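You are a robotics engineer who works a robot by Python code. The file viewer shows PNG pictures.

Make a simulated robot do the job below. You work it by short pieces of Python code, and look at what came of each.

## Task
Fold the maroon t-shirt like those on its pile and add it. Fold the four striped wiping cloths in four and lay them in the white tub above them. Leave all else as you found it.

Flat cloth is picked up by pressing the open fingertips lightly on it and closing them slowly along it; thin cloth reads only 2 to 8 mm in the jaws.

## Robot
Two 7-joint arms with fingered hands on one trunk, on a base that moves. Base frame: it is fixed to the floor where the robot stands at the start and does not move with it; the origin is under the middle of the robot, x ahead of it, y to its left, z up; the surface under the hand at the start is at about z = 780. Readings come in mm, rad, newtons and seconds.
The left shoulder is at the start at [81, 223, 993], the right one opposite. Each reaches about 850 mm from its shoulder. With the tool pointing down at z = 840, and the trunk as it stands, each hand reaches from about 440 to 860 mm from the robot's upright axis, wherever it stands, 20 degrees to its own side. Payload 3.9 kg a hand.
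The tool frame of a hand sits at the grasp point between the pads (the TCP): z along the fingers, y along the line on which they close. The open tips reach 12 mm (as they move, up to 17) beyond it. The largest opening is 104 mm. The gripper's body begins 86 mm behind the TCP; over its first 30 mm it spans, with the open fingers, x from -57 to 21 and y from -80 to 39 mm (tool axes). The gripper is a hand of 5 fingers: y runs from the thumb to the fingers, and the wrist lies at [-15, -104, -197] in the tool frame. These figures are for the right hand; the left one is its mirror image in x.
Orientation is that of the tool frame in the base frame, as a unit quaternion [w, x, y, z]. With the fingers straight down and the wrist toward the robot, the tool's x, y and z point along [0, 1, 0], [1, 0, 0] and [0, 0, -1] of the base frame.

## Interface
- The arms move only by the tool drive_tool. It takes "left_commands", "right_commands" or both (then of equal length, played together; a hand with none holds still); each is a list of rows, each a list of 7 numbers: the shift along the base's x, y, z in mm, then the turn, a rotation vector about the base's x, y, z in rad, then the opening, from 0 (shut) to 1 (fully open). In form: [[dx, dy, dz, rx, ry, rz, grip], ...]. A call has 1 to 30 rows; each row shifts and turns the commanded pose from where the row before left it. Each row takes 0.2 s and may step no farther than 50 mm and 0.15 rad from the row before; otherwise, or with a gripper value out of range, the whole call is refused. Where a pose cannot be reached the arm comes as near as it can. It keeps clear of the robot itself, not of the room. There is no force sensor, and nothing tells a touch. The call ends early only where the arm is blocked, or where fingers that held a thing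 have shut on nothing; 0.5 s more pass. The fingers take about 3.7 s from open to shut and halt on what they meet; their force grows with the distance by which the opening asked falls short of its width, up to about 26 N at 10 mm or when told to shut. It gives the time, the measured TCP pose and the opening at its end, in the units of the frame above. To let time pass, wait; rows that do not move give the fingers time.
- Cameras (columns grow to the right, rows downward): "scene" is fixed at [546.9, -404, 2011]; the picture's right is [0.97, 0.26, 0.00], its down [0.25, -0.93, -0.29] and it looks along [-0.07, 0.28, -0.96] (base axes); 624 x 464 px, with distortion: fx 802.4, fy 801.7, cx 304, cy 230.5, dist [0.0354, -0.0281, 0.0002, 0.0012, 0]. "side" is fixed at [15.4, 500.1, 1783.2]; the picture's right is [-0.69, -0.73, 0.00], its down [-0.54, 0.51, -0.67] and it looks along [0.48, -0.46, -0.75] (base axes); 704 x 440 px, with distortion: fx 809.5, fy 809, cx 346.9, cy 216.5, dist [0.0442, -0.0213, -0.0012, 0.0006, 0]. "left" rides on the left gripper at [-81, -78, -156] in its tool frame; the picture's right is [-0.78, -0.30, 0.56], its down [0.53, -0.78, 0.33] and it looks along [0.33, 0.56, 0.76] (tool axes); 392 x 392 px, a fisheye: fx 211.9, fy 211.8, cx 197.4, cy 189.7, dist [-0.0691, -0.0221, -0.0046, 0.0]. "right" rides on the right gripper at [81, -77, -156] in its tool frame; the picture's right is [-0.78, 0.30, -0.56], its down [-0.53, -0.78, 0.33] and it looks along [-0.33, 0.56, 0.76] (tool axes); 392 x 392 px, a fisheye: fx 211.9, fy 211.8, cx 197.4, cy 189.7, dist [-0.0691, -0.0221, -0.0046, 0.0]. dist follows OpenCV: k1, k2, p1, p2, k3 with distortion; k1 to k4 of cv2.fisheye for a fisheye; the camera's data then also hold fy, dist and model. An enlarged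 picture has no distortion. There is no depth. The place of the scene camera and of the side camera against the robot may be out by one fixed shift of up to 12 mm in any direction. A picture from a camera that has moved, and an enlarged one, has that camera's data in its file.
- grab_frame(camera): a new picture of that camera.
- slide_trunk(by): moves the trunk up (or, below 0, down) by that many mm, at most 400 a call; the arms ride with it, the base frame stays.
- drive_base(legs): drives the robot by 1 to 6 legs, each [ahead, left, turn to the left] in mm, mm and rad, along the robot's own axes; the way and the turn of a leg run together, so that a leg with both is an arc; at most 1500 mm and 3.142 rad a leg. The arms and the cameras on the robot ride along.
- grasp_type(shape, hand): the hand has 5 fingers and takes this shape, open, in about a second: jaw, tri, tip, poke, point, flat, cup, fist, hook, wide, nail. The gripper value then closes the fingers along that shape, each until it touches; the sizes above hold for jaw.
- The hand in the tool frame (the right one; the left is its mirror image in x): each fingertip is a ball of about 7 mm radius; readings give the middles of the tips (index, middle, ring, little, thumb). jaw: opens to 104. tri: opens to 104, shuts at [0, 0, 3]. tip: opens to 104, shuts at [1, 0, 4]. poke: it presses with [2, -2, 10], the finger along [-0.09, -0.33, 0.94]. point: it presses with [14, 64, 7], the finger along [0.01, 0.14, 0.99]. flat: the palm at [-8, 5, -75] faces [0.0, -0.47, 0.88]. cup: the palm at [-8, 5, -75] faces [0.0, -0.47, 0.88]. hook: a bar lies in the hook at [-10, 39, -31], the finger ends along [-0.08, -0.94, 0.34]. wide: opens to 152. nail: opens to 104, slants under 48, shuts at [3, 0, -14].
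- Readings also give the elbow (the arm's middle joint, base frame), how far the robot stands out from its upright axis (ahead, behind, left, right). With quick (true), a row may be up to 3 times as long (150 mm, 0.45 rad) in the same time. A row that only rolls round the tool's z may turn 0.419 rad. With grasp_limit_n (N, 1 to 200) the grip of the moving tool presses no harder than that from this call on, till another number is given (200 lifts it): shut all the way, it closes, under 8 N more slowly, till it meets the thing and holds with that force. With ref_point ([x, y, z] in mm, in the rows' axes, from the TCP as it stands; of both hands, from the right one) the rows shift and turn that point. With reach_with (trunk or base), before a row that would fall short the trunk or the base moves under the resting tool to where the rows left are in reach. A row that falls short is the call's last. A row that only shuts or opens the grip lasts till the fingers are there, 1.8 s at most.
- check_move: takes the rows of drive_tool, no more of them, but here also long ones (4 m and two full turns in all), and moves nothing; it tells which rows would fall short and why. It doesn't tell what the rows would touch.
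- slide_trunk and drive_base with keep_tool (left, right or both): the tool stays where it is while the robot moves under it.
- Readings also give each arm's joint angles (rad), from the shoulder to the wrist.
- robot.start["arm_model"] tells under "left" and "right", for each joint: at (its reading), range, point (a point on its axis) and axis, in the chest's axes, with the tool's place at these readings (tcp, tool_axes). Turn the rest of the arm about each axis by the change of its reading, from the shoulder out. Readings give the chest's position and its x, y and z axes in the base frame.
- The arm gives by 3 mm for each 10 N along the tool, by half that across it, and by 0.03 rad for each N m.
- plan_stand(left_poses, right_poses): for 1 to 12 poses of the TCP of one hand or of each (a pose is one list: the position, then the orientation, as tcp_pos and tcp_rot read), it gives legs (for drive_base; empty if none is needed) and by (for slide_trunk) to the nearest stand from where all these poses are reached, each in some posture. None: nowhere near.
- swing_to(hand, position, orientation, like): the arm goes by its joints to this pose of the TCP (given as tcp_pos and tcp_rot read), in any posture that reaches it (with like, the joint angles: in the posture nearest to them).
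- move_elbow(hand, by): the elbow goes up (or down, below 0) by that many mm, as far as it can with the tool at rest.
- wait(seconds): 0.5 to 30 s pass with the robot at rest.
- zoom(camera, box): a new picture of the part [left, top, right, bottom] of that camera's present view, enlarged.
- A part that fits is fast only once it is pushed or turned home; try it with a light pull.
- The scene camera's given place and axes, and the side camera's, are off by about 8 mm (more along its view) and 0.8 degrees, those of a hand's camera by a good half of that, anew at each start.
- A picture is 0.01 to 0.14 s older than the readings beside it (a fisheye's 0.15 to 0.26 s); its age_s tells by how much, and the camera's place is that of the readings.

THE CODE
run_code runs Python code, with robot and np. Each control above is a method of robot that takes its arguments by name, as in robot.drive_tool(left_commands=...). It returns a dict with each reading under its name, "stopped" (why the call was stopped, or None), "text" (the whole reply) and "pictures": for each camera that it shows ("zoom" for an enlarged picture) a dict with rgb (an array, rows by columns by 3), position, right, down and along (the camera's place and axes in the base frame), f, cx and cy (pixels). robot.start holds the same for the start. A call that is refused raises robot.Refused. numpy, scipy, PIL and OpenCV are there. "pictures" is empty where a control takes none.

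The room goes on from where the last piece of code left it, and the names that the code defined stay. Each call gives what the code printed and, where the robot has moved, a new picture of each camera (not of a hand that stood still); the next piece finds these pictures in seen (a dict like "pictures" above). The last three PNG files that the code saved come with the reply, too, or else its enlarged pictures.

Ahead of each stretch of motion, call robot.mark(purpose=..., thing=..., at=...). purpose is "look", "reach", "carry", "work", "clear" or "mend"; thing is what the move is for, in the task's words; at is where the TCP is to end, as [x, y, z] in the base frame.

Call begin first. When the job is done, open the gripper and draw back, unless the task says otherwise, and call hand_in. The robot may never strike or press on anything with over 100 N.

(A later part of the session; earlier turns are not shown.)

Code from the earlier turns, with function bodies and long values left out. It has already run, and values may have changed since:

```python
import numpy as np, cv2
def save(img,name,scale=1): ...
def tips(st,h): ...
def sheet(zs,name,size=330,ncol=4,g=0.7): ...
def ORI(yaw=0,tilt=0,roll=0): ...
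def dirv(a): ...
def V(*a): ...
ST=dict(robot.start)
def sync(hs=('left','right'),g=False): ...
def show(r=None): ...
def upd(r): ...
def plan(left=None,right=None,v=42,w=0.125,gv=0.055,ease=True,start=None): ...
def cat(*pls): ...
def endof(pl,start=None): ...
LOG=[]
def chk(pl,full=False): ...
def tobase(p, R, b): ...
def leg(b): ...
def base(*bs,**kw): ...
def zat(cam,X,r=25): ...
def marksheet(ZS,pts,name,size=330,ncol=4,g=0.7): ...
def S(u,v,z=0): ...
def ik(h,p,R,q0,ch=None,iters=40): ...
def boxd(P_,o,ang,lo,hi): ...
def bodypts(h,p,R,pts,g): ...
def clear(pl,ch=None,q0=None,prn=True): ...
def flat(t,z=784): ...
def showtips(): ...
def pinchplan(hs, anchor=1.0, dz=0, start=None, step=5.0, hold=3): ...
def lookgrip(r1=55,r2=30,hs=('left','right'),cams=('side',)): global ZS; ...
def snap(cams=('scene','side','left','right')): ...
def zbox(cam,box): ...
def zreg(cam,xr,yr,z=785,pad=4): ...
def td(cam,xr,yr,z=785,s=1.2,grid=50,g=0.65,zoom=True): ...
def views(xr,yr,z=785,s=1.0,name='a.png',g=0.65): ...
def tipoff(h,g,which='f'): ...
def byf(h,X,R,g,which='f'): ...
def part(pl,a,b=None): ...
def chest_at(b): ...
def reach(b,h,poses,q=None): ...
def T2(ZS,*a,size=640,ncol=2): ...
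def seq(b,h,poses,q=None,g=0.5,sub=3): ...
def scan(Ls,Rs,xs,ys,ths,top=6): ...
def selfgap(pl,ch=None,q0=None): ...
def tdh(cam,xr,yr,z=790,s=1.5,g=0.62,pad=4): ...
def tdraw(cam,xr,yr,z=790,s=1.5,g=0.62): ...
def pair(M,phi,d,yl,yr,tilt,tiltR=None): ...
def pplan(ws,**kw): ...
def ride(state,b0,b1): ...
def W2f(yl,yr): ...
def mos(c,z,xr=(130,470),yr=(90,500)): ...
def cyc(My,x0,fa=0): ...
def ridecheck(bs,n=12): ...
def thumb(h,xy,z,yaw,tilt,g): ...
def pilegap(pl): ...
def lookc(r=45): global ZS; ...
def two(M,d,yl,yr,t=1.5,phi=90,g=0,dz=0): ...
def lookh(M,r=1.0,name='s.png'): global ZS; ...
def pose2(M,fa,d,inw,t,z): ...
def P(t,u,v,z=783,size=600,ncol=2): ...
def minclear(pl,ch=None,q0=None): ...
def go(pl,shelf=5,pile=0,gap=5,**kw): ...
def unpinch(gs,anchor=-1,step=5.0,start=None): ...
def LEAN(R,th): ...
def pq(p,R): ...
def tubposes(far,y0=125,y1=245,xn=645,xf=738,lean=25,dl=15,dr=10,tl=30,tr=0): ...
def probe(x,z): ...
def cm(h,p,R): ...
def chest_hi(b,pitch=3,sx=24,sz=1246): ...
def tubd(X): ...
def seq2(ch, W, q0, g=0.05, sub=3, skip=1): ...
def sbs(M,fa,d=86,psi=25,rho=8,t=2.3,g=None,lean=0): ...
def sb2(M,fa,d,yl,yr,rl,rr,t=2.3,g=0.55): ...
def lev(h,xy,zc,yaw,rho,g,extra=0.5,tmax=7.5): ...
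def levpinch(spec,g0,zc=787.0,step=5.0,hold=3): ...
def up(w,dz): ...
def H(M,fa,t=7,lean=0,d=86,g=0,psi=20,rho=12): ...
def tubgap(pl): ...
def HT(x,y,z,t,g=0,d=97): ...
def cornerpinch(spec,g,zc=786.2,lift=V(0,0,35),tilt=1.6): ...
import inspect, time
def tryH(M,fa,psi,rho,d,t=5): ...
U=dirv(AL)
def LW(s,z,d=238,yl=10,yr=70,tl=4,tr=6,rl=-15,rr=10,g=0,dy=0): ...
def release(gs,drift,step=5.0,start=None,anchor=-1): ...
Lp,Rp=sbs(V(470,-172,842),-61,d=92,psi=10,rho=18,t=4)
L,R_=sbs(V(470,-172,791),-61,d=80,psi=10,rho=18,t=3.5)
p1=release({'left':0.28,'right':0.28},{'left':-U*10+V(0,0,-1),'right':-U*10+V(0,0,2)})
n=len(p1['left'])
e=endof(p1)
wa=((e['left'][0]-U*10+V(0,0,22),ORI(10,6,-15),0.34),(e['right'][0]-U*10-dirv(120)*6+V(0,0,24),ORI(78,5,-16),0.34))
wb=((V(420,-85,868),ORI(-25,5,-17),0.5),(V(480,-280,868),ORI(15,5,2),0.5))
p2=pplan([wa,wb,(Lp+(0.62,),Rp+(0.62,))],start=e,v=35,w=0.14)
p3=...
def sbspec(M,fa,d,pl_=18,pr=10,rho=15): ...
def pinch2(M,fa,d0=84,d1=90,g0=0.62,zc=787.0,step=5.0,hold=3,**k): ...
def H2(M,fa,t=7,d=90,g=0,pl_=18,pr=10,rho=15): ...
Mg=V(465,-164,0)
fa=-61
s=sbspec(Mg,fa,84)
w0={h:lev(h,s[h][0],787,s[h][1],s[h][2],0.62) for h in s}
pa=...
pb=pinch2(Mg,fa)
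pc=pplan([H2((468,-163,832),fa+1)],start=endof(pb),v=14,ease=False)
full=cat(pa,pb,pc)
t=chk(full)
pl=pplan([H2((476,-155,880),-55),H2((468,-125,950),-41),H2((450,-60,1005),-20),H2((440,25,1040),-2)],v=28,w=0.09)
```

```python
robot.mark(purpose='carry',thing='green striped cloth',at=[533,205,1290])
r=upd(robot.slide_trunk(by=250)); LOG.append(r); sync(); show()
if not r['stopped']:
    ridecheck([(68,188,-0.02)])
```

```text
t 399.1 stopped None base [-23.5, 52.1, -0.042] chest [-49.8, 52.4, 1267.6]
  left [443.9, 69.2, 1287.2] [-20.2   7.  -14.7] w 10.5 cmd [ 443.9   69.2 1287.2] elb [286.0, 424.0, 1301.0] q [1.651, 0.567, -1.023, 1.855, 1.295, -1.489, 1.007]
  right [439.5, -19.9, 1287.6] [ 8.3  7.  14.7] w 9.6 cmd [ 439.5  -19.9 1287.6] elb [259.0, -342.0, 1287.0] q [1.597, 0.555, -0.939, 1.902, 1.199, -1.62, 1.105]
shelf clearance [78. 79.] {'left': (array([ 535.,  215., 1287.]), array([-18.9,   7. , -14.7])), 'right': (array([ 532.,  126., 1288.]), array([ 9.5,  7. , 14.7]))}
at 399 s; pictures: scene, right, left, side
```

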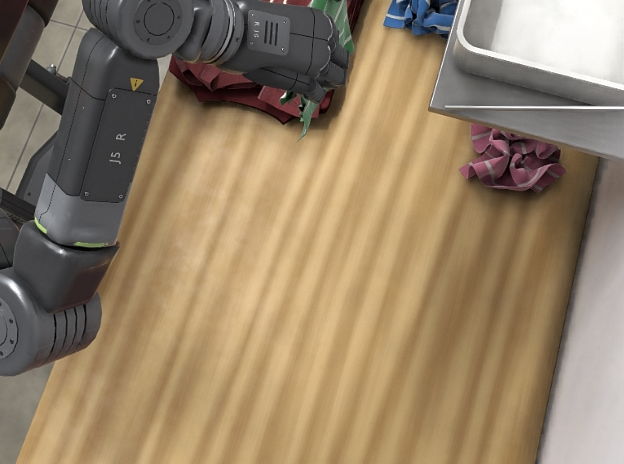

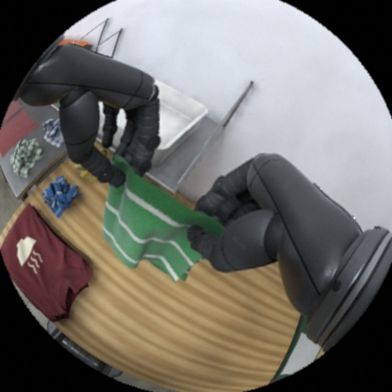

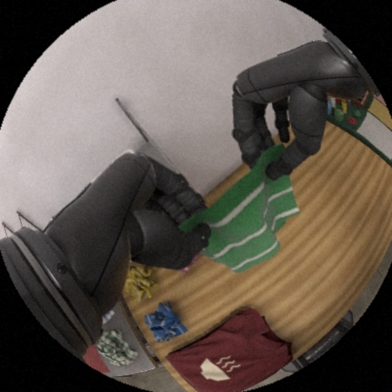

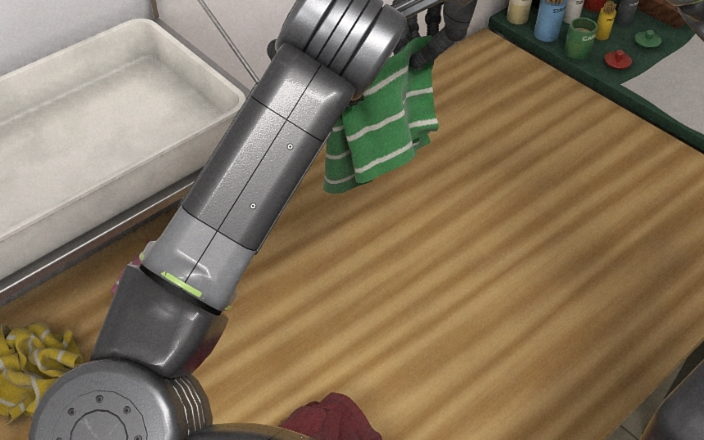

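```python
ZS=[zat('side',V(440,25,1220),75),zat('scene',V(440,0,1200),70),zat('left',V(440,25,1230),70),zat('right',V(440,25,1230),70)]
sheet(ZS,'s.png',size=700,ncol=2,g=0.6)
r=base((68,188,-0.02))
```

```text
t 401.2 stopped None base [66.8, 185.2, -0.011] chest [42.1, 186.9, 1267.5]
  left [534.8, 215.0, 1287.9] [-18.9   6.9 -14.7] w 10.5 cmd [ 534.8  215.  1287.9] elb [370.0, 566.0, 1302.0] q [1.653, 0.567, -1.023, 1.855, 1.297, -1.489, 1.007]
  right [532.6, 125.8, 1288.3] [ 9.6  7.1 14.7] w 9.6 cmd [ 532.6  125.8 1288.3] elb [360.0, -200.0, 1288.0] q [1.6, 0.555, -0.939, 1.901, 1.201, -1.621, 1.107]
at 401 s; pictures: scene, right, left, side, s.png
```

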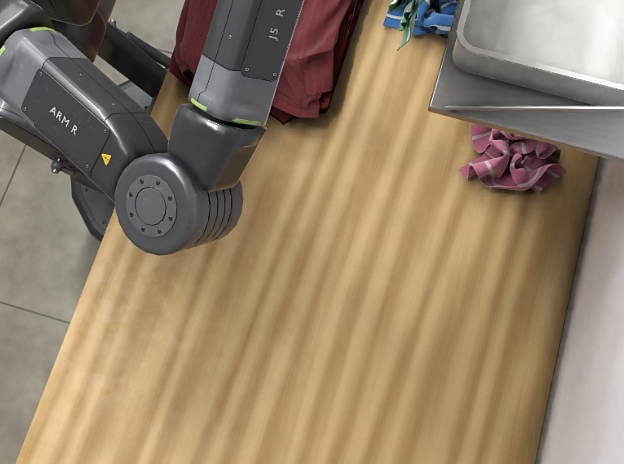

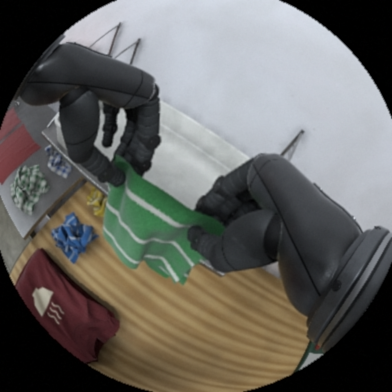

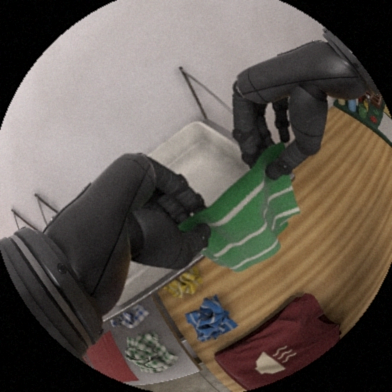

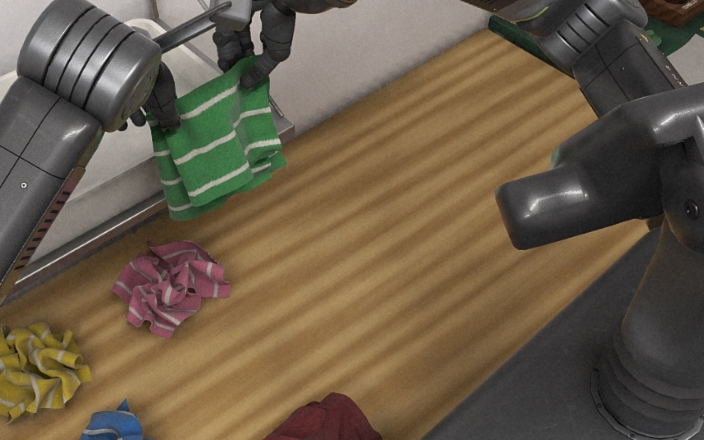

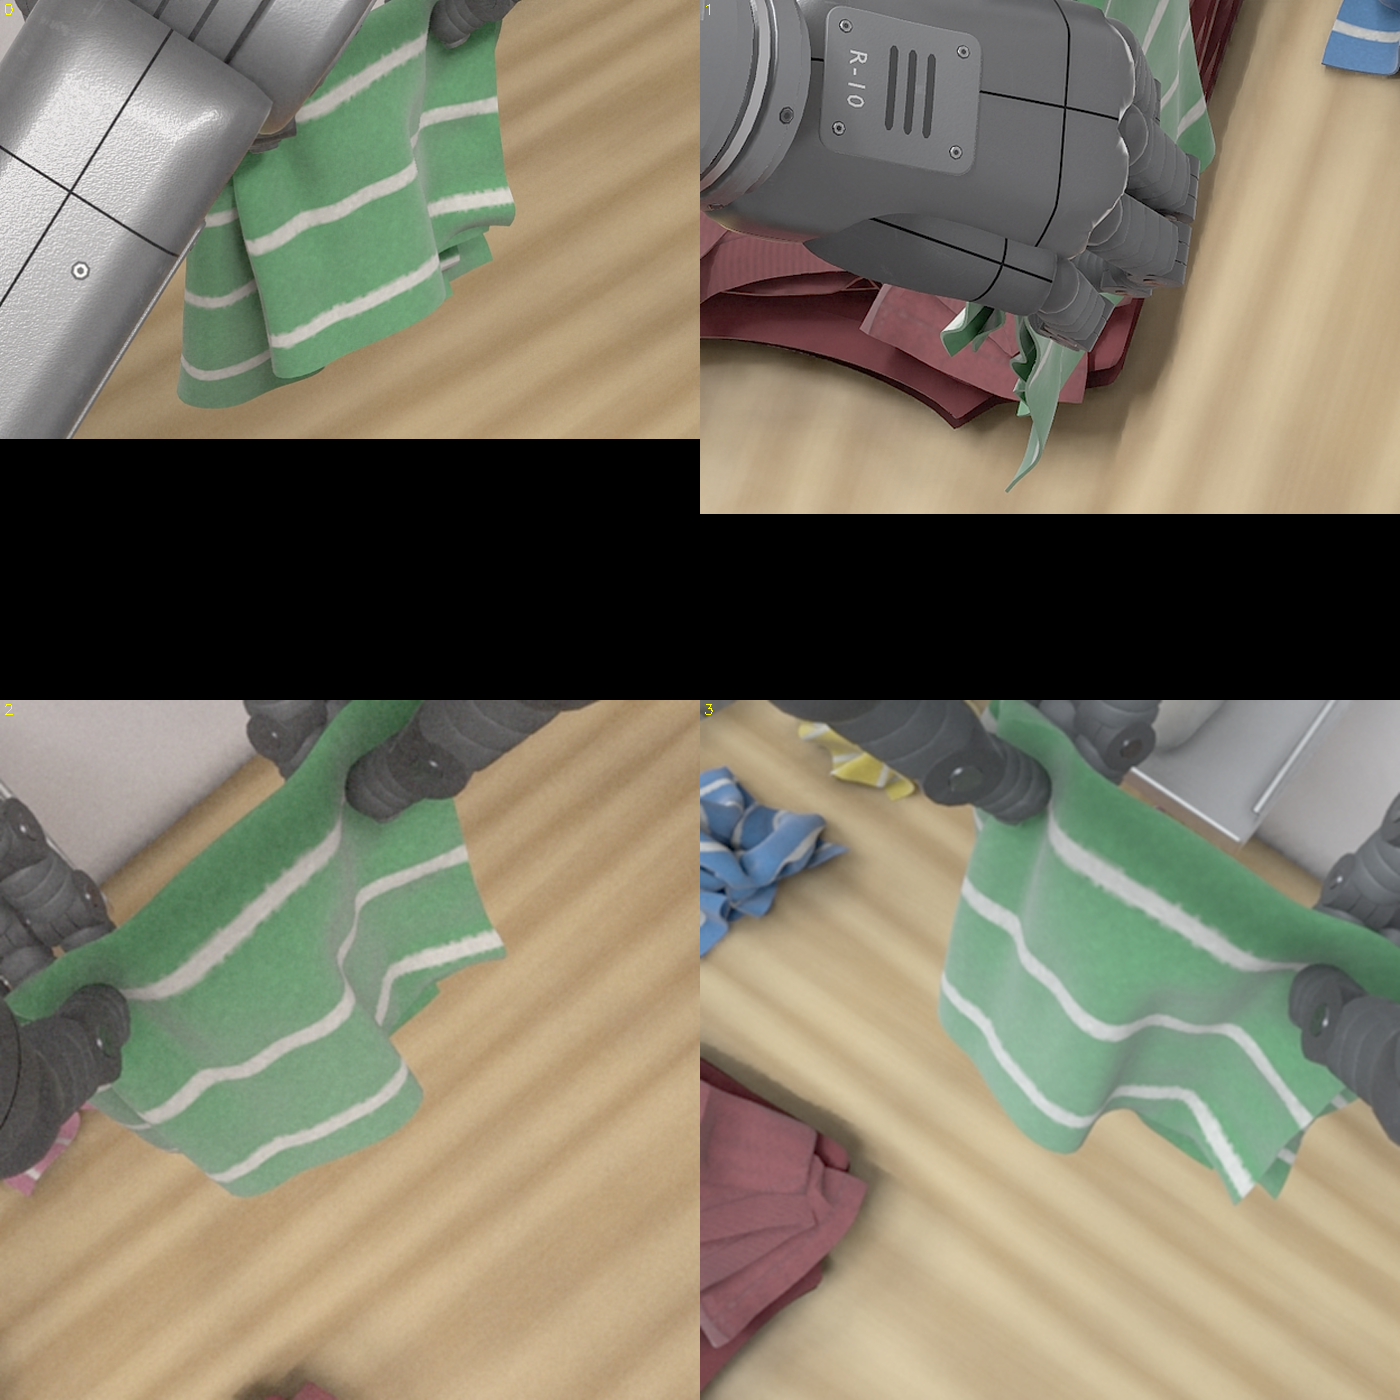

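```python
def HT2(x,y,z,t,g=0,d=98): return H2((x,y,z),-2,t=t,d=d,g=g,pl_=15,pr=10,rho=14)
pl=pplan([HT2(565,203,1286,6),HT2(615,208,1280,6),HT2(668,209,1260,5),HT2(714,208,1224,3),HT2(742,207,1170,1)],v=20)
print(chk(pl)[:120],selfgap(pl).min()); tg=tubgap(pl); print(tg if not isinstance(tg,dict) else {h:np.array(tg[h]).min(0).round() for h in tg})
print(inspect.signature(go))
```

```text
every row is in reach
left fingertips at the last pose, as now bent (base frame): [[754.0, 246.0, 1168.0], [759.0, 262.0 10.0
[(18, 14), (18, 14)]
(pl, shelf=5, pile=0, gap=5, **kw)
at 402 s; pictures: scene, side
```

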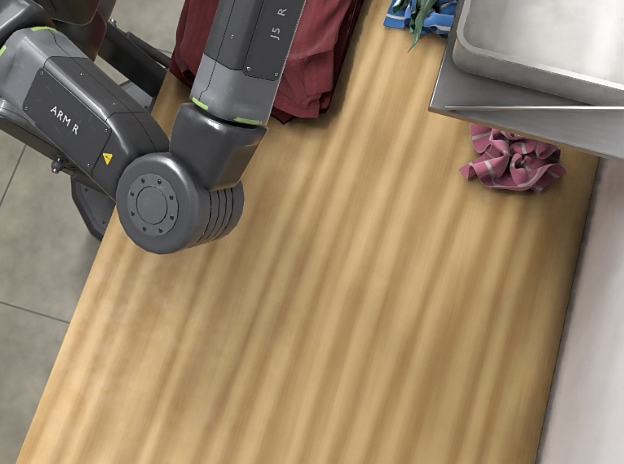

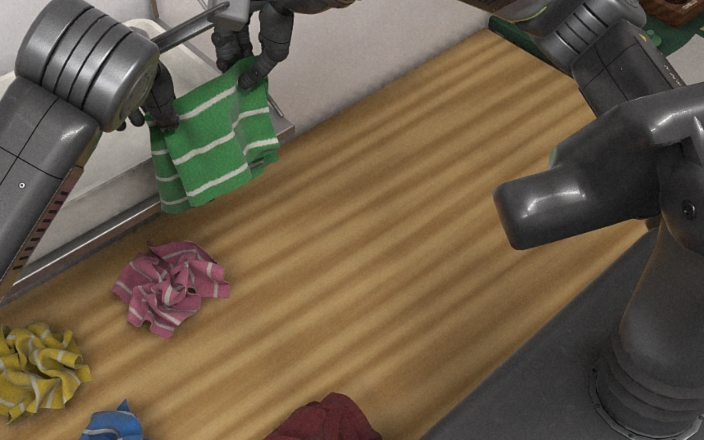

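```python
robot.mark(purpose='carry',thing='green striped cloth',at=[742,207,1170])
if go(pl,shelf=-200):
    snap()
    def tubview(y=207,name='s.png'):
        global ZS
        X=V(680,y,1150); ZS=[zat('side',X,120),zat('scene',V(690,130,1150),90),zat('left',X,85),zat('right',X,85)]
        sheet(ZS,name,size=700,ncol=2,g=0.75)
    tubview()
```

```text
rows 15 shelf,wall,pile [ 15.  86. 353.] self 10.0
t 405.1 stopped None base [66.8, 185.0, -0.011] chest [43.8, 187.3, 1269.5]
  left [743.2, 254.0, 1170.6] [-17.1   1.4 -14.2] w 10.5 cmd [ 743.7  256.  1170. ] elb [402.0, 487.0, 1263.0] q [1.52, 0.309, -1.087, 0.941, 1.258, -1.201, 0.36]
  right [739.7, 161.5, 1170.6] [ 8.1  1.1 14.3] w 9.6 cmd [ 740.3  158.  1170. ] elb [401.0, -79.0, 1259.0] q [1.508, 0.164, -1.056, 0.93, 1.052, -1.237, 0.604]
at 405 s; pictures: scene, right, left, side, s.png
```

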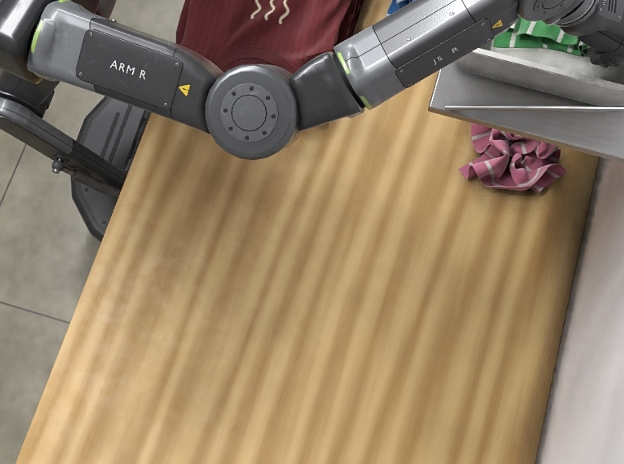

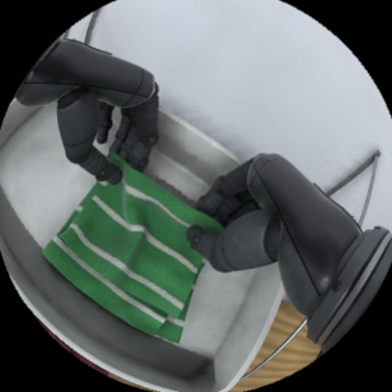

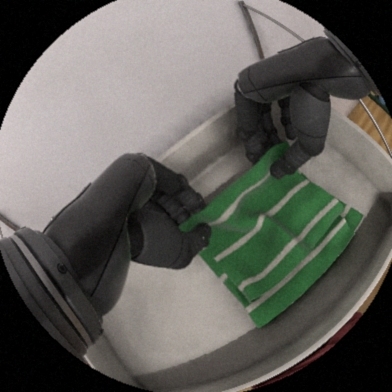

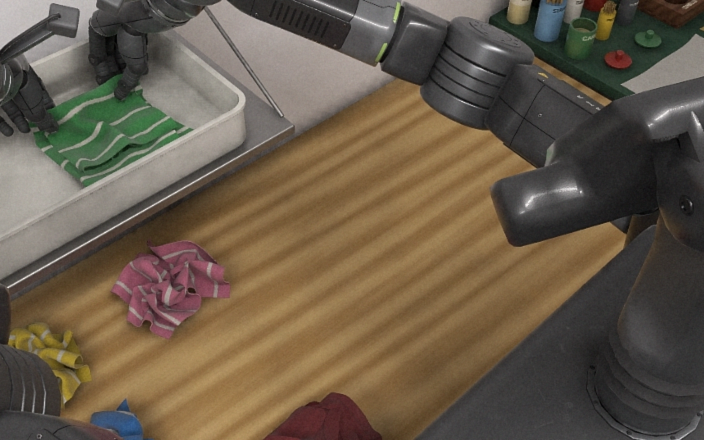

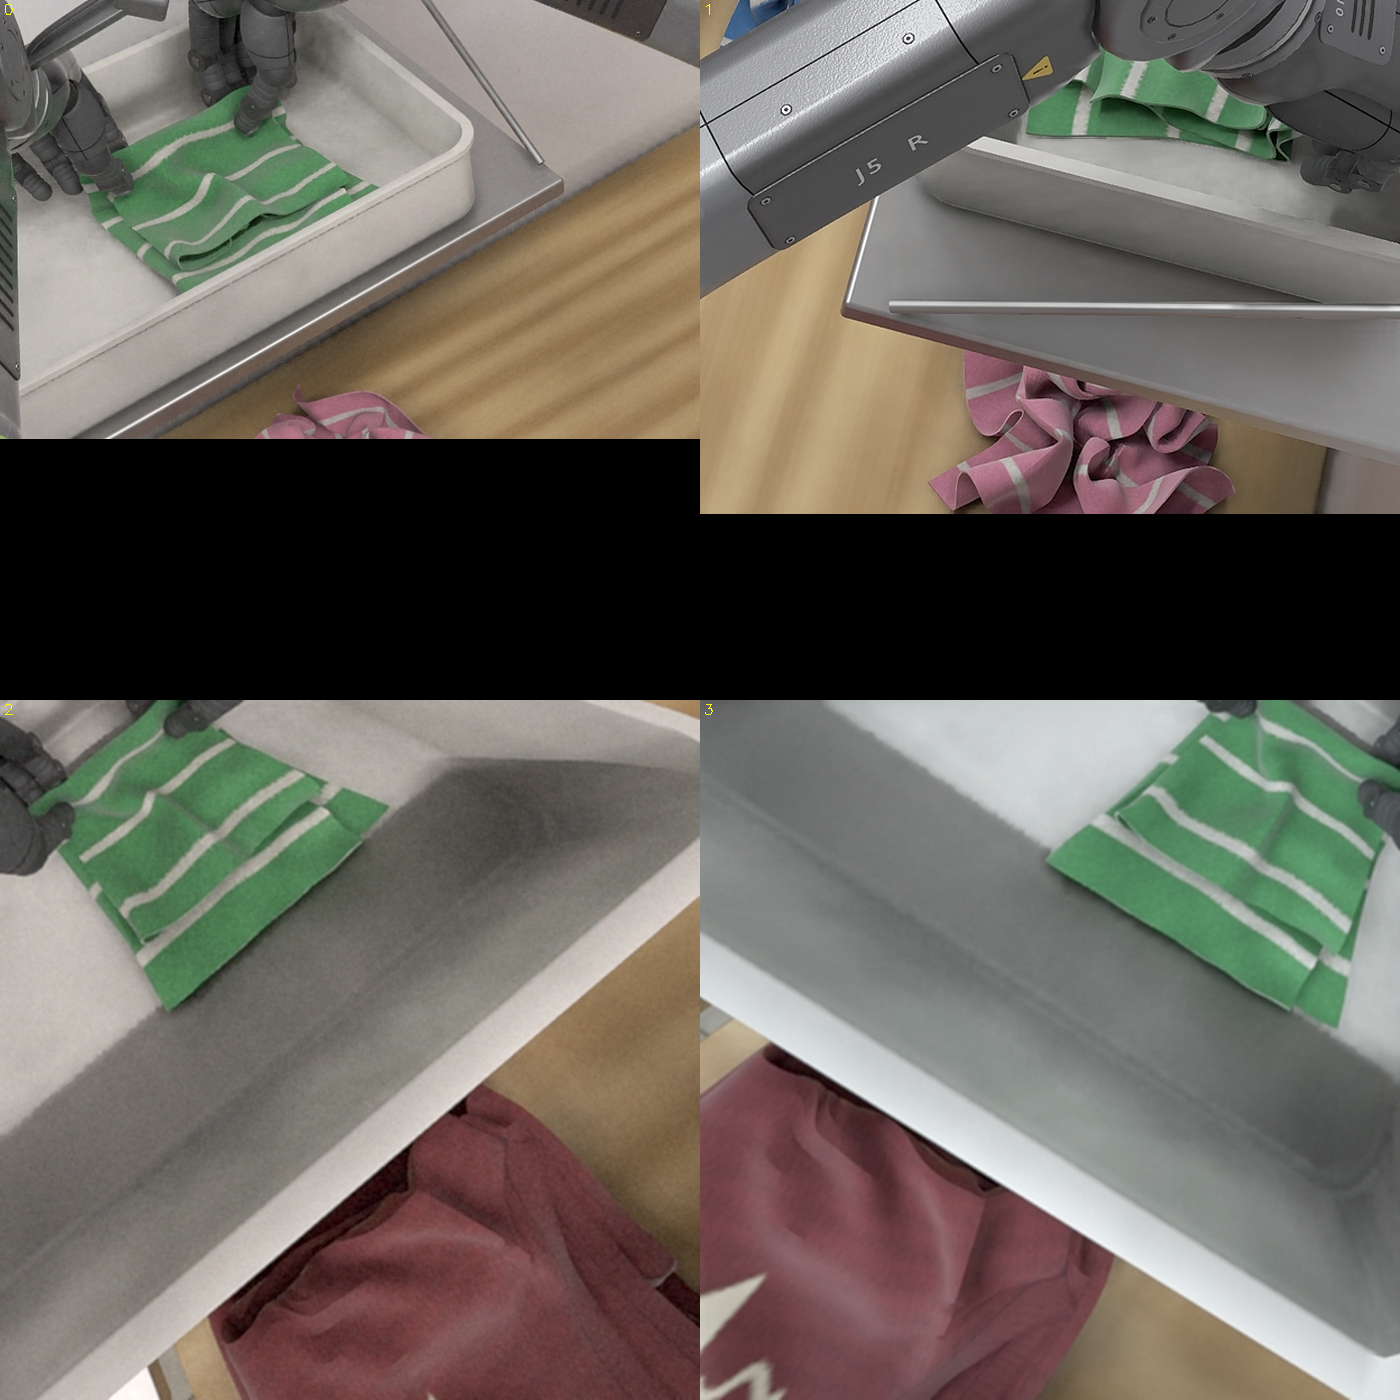

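```python
k=dict(size=700)
print('under L',T2(ZS,(2,168,1008),(3,1047,860),**k))
print('top L',T2(ZS,(2,142,944),(3,1120,820),**k))
print('under R outer',T2(ZS,(2,388,806),(3,1336,1025),**k))
print('under R inner',T2(ZS,(2,362,843),(3,1293,1008),**k))
print('top R',T2(ZS,(2,322,795),(3,1337,953),**k))
print(tips(ST,'left').round(),tips(ST,'right').round())
```

```text
under L (array([ 638.1,  269.2, 1161. ]), [0.7, 0.7])
top L (array([ 662.9,  262.7, 1153.2]), [0.5, 0.5])
under R outer (array([ 637.6,  123.1, 1147.4]), [0.8, 0.8])
under R inner (array([ 633.8,  143.4, 1139.8]), [0.2, 0.2])
top R (array([ 660.7,  135.4, 1144.1]), [0.7, 0.7])
[[ 753.  242. 1168.]
 [ 758.  260. 1166.]
 [ 768.  274. 1166.]
 [ 766.  294. 1172.]
 [ 741.  253. 1171.]] [[ 753.  170. 1168.]
 [ 752.  153. 1166.]
 [ 760.  138. 1166.]
 [ 754.  119. 1172.]
 [ 738.  165. 1171.]]
at 405 s; pictures: none, as the robot has not moved
```

```python
def tubrelease(x,y,z,g=0.25):
    w=HT2(x,y,z,1,d=94); st={'left':list(w[0]),'right':list(w[1])}
    p1=release({'left':g,'right':g},V(0,0,0),start=st,anchor=1); e=endof(p1)
    f=lambda d,gg:tuple((e[h][0]+d+V(0,s*2,0),e[h][1],gg) for h,s in(('left',1),('right',-1)))
    p2=pplan([f(V(12,0,7),g),f(V(18,0,28),g),f(V(5,0,70),g)],start=e,v=[9,14,25],ease=False)
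    return cat(p1,p2)
pl=tubrelease(742,207,1169)
pl=cat(pl,pplan([H2((640,207,1290),-2,t=5,d=150,g=0.3,pl_=15,pr=15,rho=14)],start=endof(pl),v=35))
print(tubgap(pl),selfgap(pl).min(),minclear(pl)['left'].min(0))
```

```text
[(-4, 6), (-3, 6)] 1.0 [ 14.41744984  51.65706455 351.03775847]
at 405 s; pictures: none, as the robot has not moved
```

```python
k=dict(size=700)
snap(('left','right','side'))
ZS=[zat('left',V(800,207,1170),90),zat('right',V(800,207,1170),90)]
marksheet(ZS,[(805,y,1143) for y in range(120,320,30)]+[(818,y,1200) for y in range(120,320,30)],'s.png',size=700,ncol=2,g=0.9)
print(selfgap(pl).round())
```

```text
[ 5.  4.  3.  2.  2.  1.  4.  5.  5.  5.  5. 14. 31. 49. 67. 76.]
at 405 s; pictures: s.png
```

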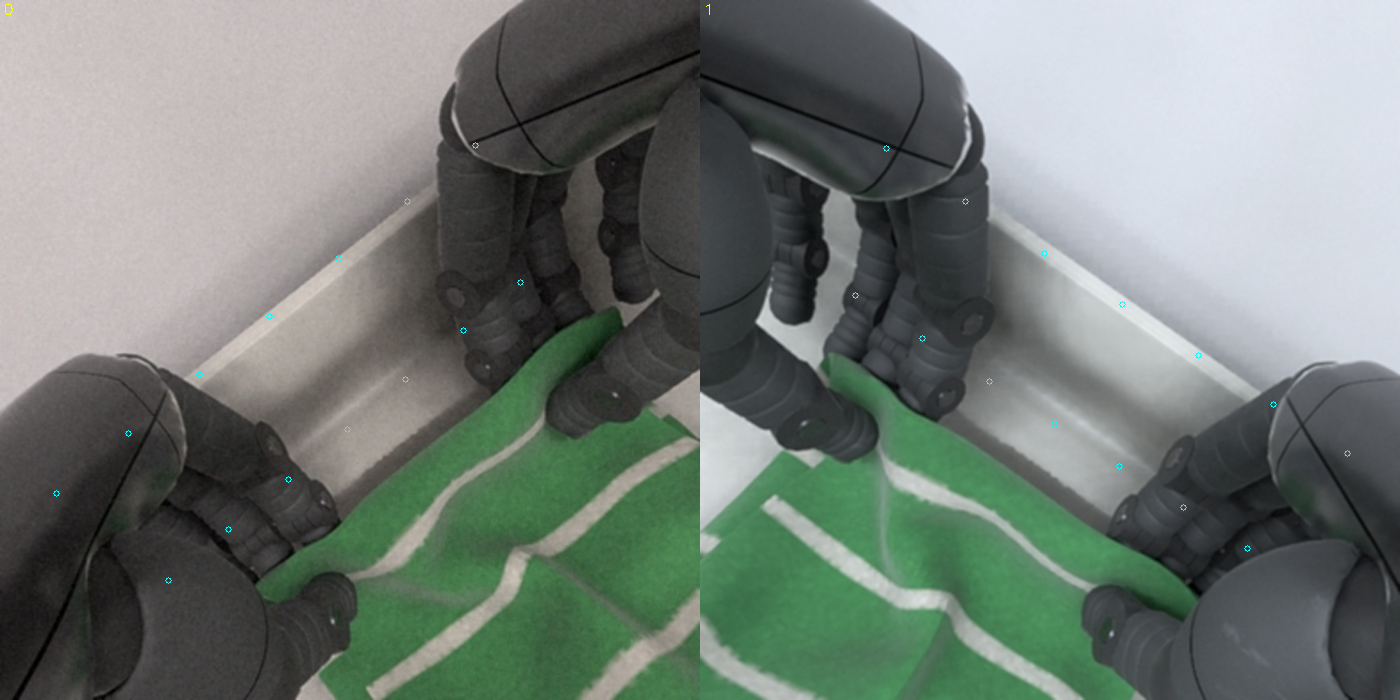

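```python
def tubrelease(x,y,z,g=0.22,d=97):
    w=HT2(x,y,z,1,d=d); st={'left':list(w[0]),'right':list(w[1])}
    p1=release({'left':g,'right':g},V(0,0,0),start=st,anchor=1); 
    for h,s in(('left',1),('right',-1)): p1[h]=[(p+V(0,s*0.5*(i+1),0),R,gg) for i,(p,R,gg) in enumerate(p1[h])]
    e=endof(p1)
    f=lambda d,gg:tuple((e[h][0]+d+V(0,s*2,0),e[h][1],gg) for h,s in(('left',1),('right',-1)))
    p2=pplan([f(V(5,0,10),g),f(V(9,0,32),g),f(V(0,0,70),g)],start=e,v=[9,14,25],ease=False)
    return cat(p1,p2)
pl=tubrelease(741,207,1169)
pl=cat(pl,pplan([H2((640,207,1290),-2,t=5,d=150,g=0.3,pl_=15,pr=15,rho=14)],start=endof(pl),v=35))
tg=tubgap(pl); print(tg,selfgap(pl).min())
if min(t[0] for t in tg)>=3:
    robot.mark(purpose='clear',thing='green striped cloth',at=[640,207,1290])
    if go(pl,shelf=-200):
        snap(); X=V(700,207,1150); ZS=[zat('side',X,120),zat('scene',V(690,130,1150),90),zat('left',X,60),zat('right',X,60)]
        sheet(ZS,'s.png',size=700,ncol=2,g=0.75)
```

```text
[(4, 5), (5, 5)] 9.0
rows 15 shelf,wall,pile [ 14.  64. 351.] self 9.0
t 409.5 stopped None base [66.8, 185.0, -0.011] chest [42.5, 187.2, 1267.5]
  left [641.9, 282.2, 1290.7] [-16.7   4.9 -14.2] w 29.1 cmd [ 642.6  282.  1290. ] elb [371.0, 563.0, 1303.0] q [1.658, 0.557, -1.031, 1.431, 1.333, -1.422, 0.635]
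  right [637.8, 132.9, 1290.0] [13.1  5.1 14. ] w 31.9 cmd [ 637.4  132.  1290. ] elb [382.0, -153.0, 1294.0] q [1.62, 0.394, -0.969, 1.419, 1.18, -1.487, 0.749]
at 409 s; pictures: scene, right, left, side, s.png
```

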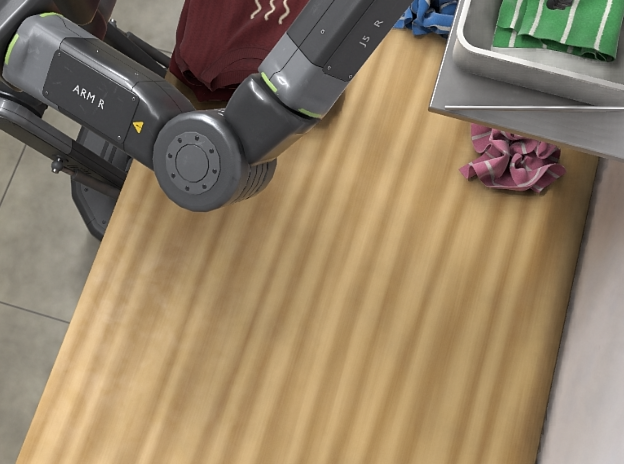

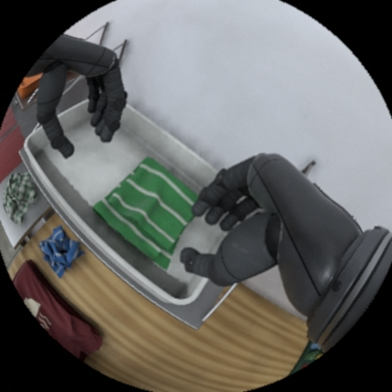

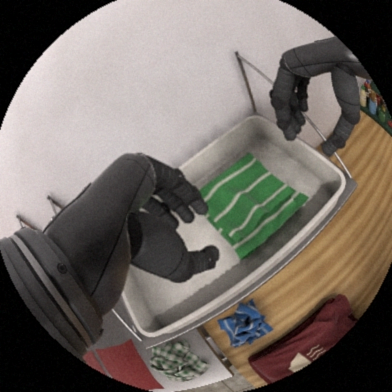

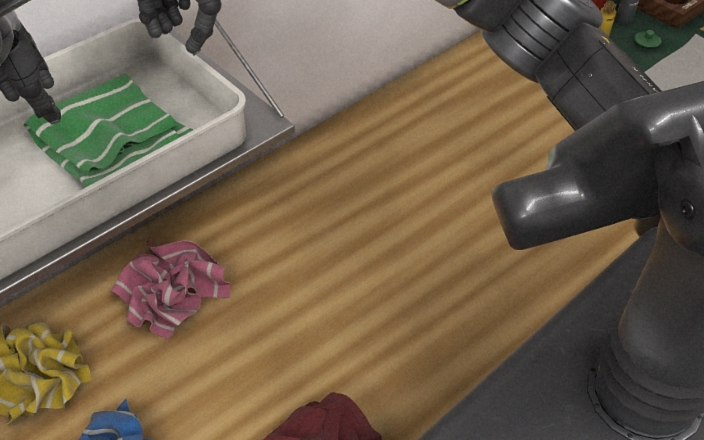

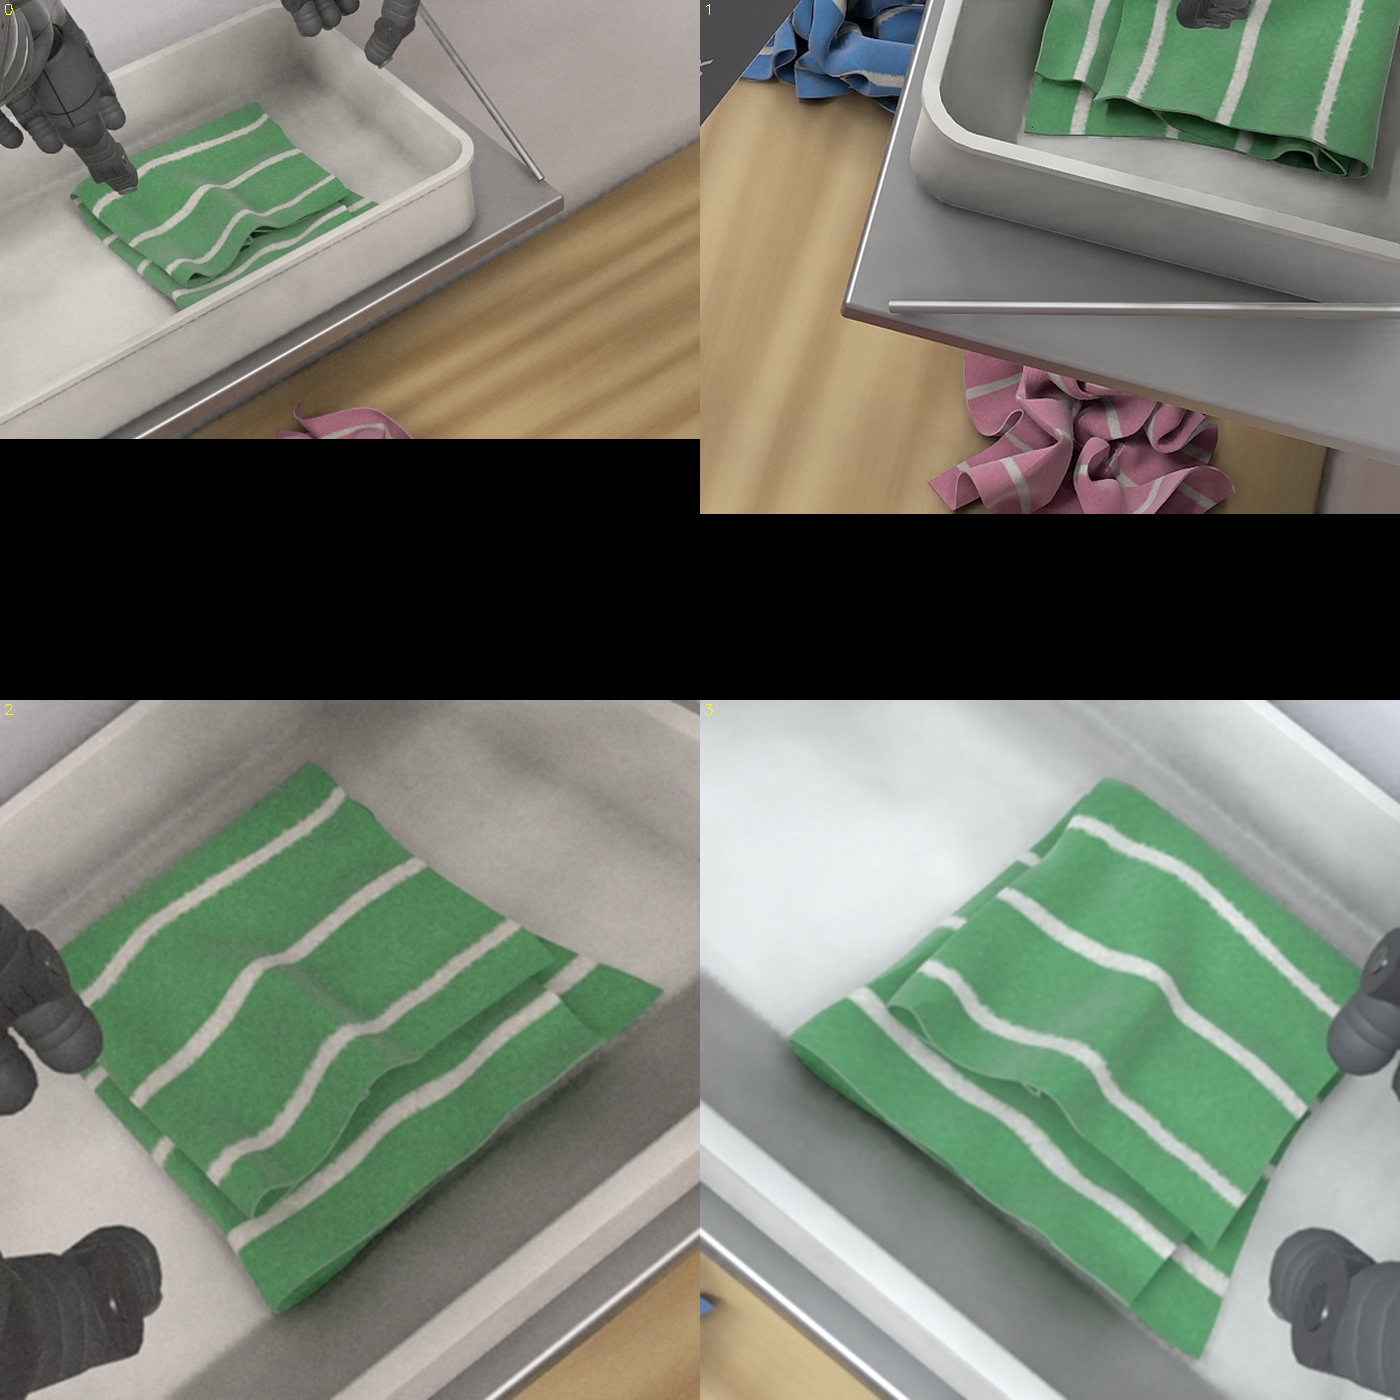

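```python
ZS=[zat('left',V(700,450,1170),110),zat('right',V(700,480,1170),70),zat('left',V(555,415,800),34),zat('right',V(555,415,800),34)]
sheet(ZS,'s.png',size=700,ncol=2,g=0.7)
Z2=[zat('side',V(555,400,800),62),zat('side',V(765,395,800),66),zat('side',V(750,170,800),70),zat('scene',V(555,385,800),55),zat('scene',V(750,150,800),62),zat('left',V(765,395,800),34)]
sheet(Z2,'a.png',size=520,ncol=3,g=0.6)
```

```text
at 409 s; pictures: s.png, a.png
```

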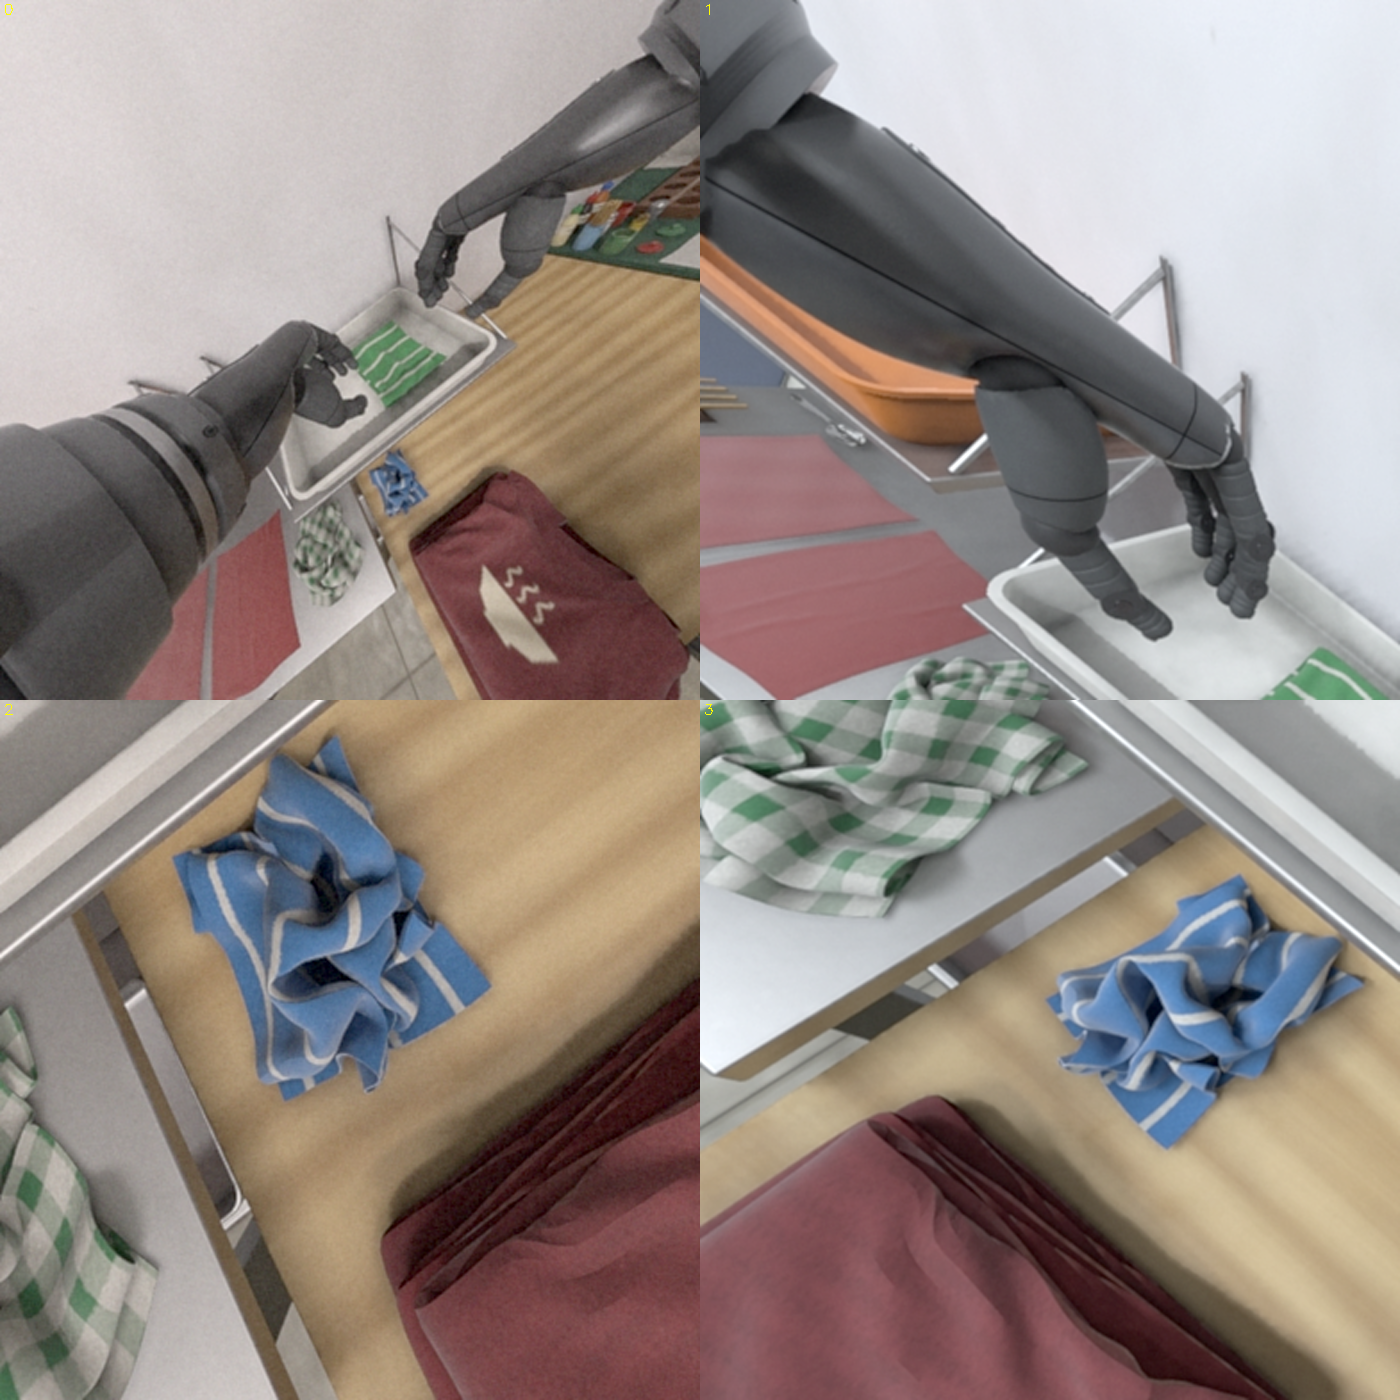

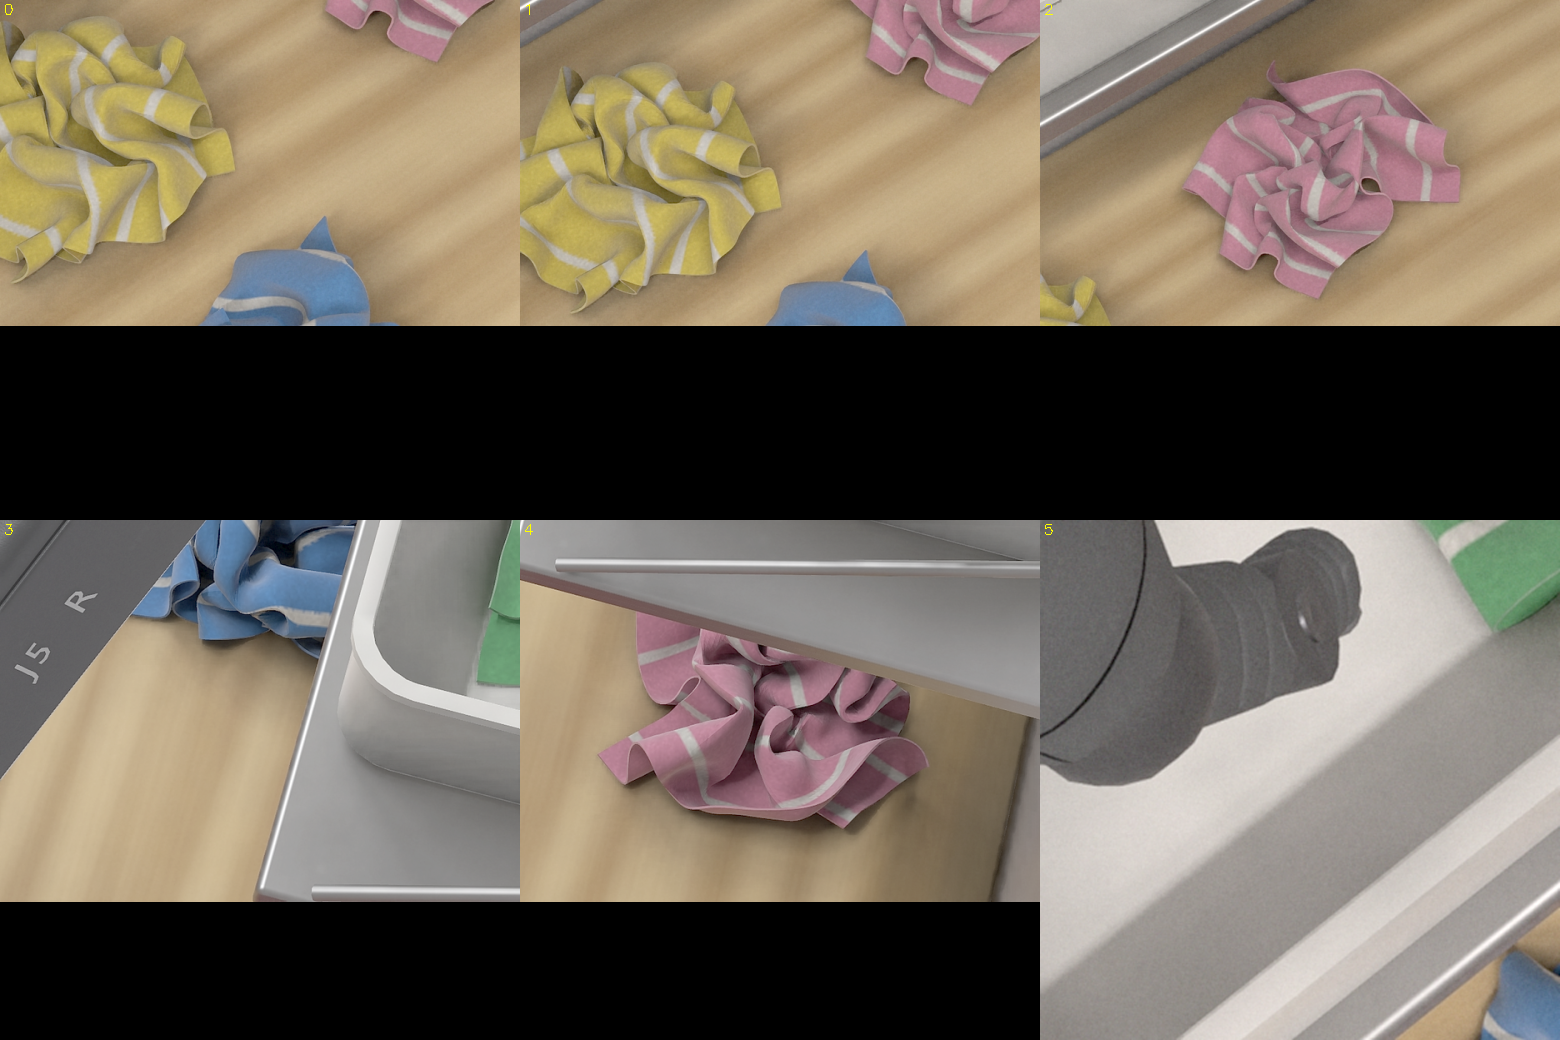

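```python
k=dict(size=700)
print('tub far front corner',T2(ZS,(0,293,500),(1,995,588),**k), P(0,293,503,1200,700), P(1,992,585,1200,700),P(1,1180,528,1200,700))
for n,a,c in [('C1',(490,985),(1168,1148)),('C2',(285,1100),(1047,1000)),('C3',(335,737),(1363,982)),('C4',(175,857),(1240,875)),('C1 edge a',(440,920),(1215,1098)),('C1 edge b',(400,1045),(1115,1093))]:
    print(n,T2(ZS,(2,)+a,(3,)+c,**k),P(2,*a,783,700),P(3,*c,783,700))
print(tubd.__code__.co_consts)
save(np.hstack([tdh('left',(440,680),(300,540),z=790,s=3),tdh('right',(440,680),(300,540),z=790,s=3)]),'a.png')
```

```text
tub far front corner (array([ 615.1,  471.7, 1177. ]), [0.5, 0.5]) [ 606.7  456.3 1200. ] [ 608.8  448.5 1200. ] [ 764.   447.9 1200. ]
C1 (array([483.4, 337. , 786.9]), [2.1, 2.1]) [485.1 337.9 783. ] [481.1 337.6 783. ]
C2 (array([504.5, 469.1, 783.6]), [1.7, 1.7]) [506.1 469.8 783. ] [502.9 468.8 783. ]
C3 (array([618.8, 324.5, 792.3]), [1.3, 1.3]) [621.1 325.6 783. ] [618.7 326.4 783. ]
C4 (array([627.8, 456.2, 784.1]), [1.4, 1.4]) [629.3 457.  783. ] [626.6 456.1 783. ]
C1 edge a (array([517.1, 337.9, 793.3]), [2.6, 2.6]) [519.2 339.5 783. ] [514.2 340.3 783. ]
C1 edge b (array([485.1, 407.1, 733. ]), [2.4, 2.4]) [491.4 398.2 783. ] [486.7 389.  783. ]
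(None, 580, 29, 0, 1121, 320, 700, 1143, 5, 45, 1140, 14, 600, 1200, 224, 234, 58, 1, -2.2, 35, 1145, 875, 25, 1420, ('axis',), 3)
at 409 s; pictures: a.png
```

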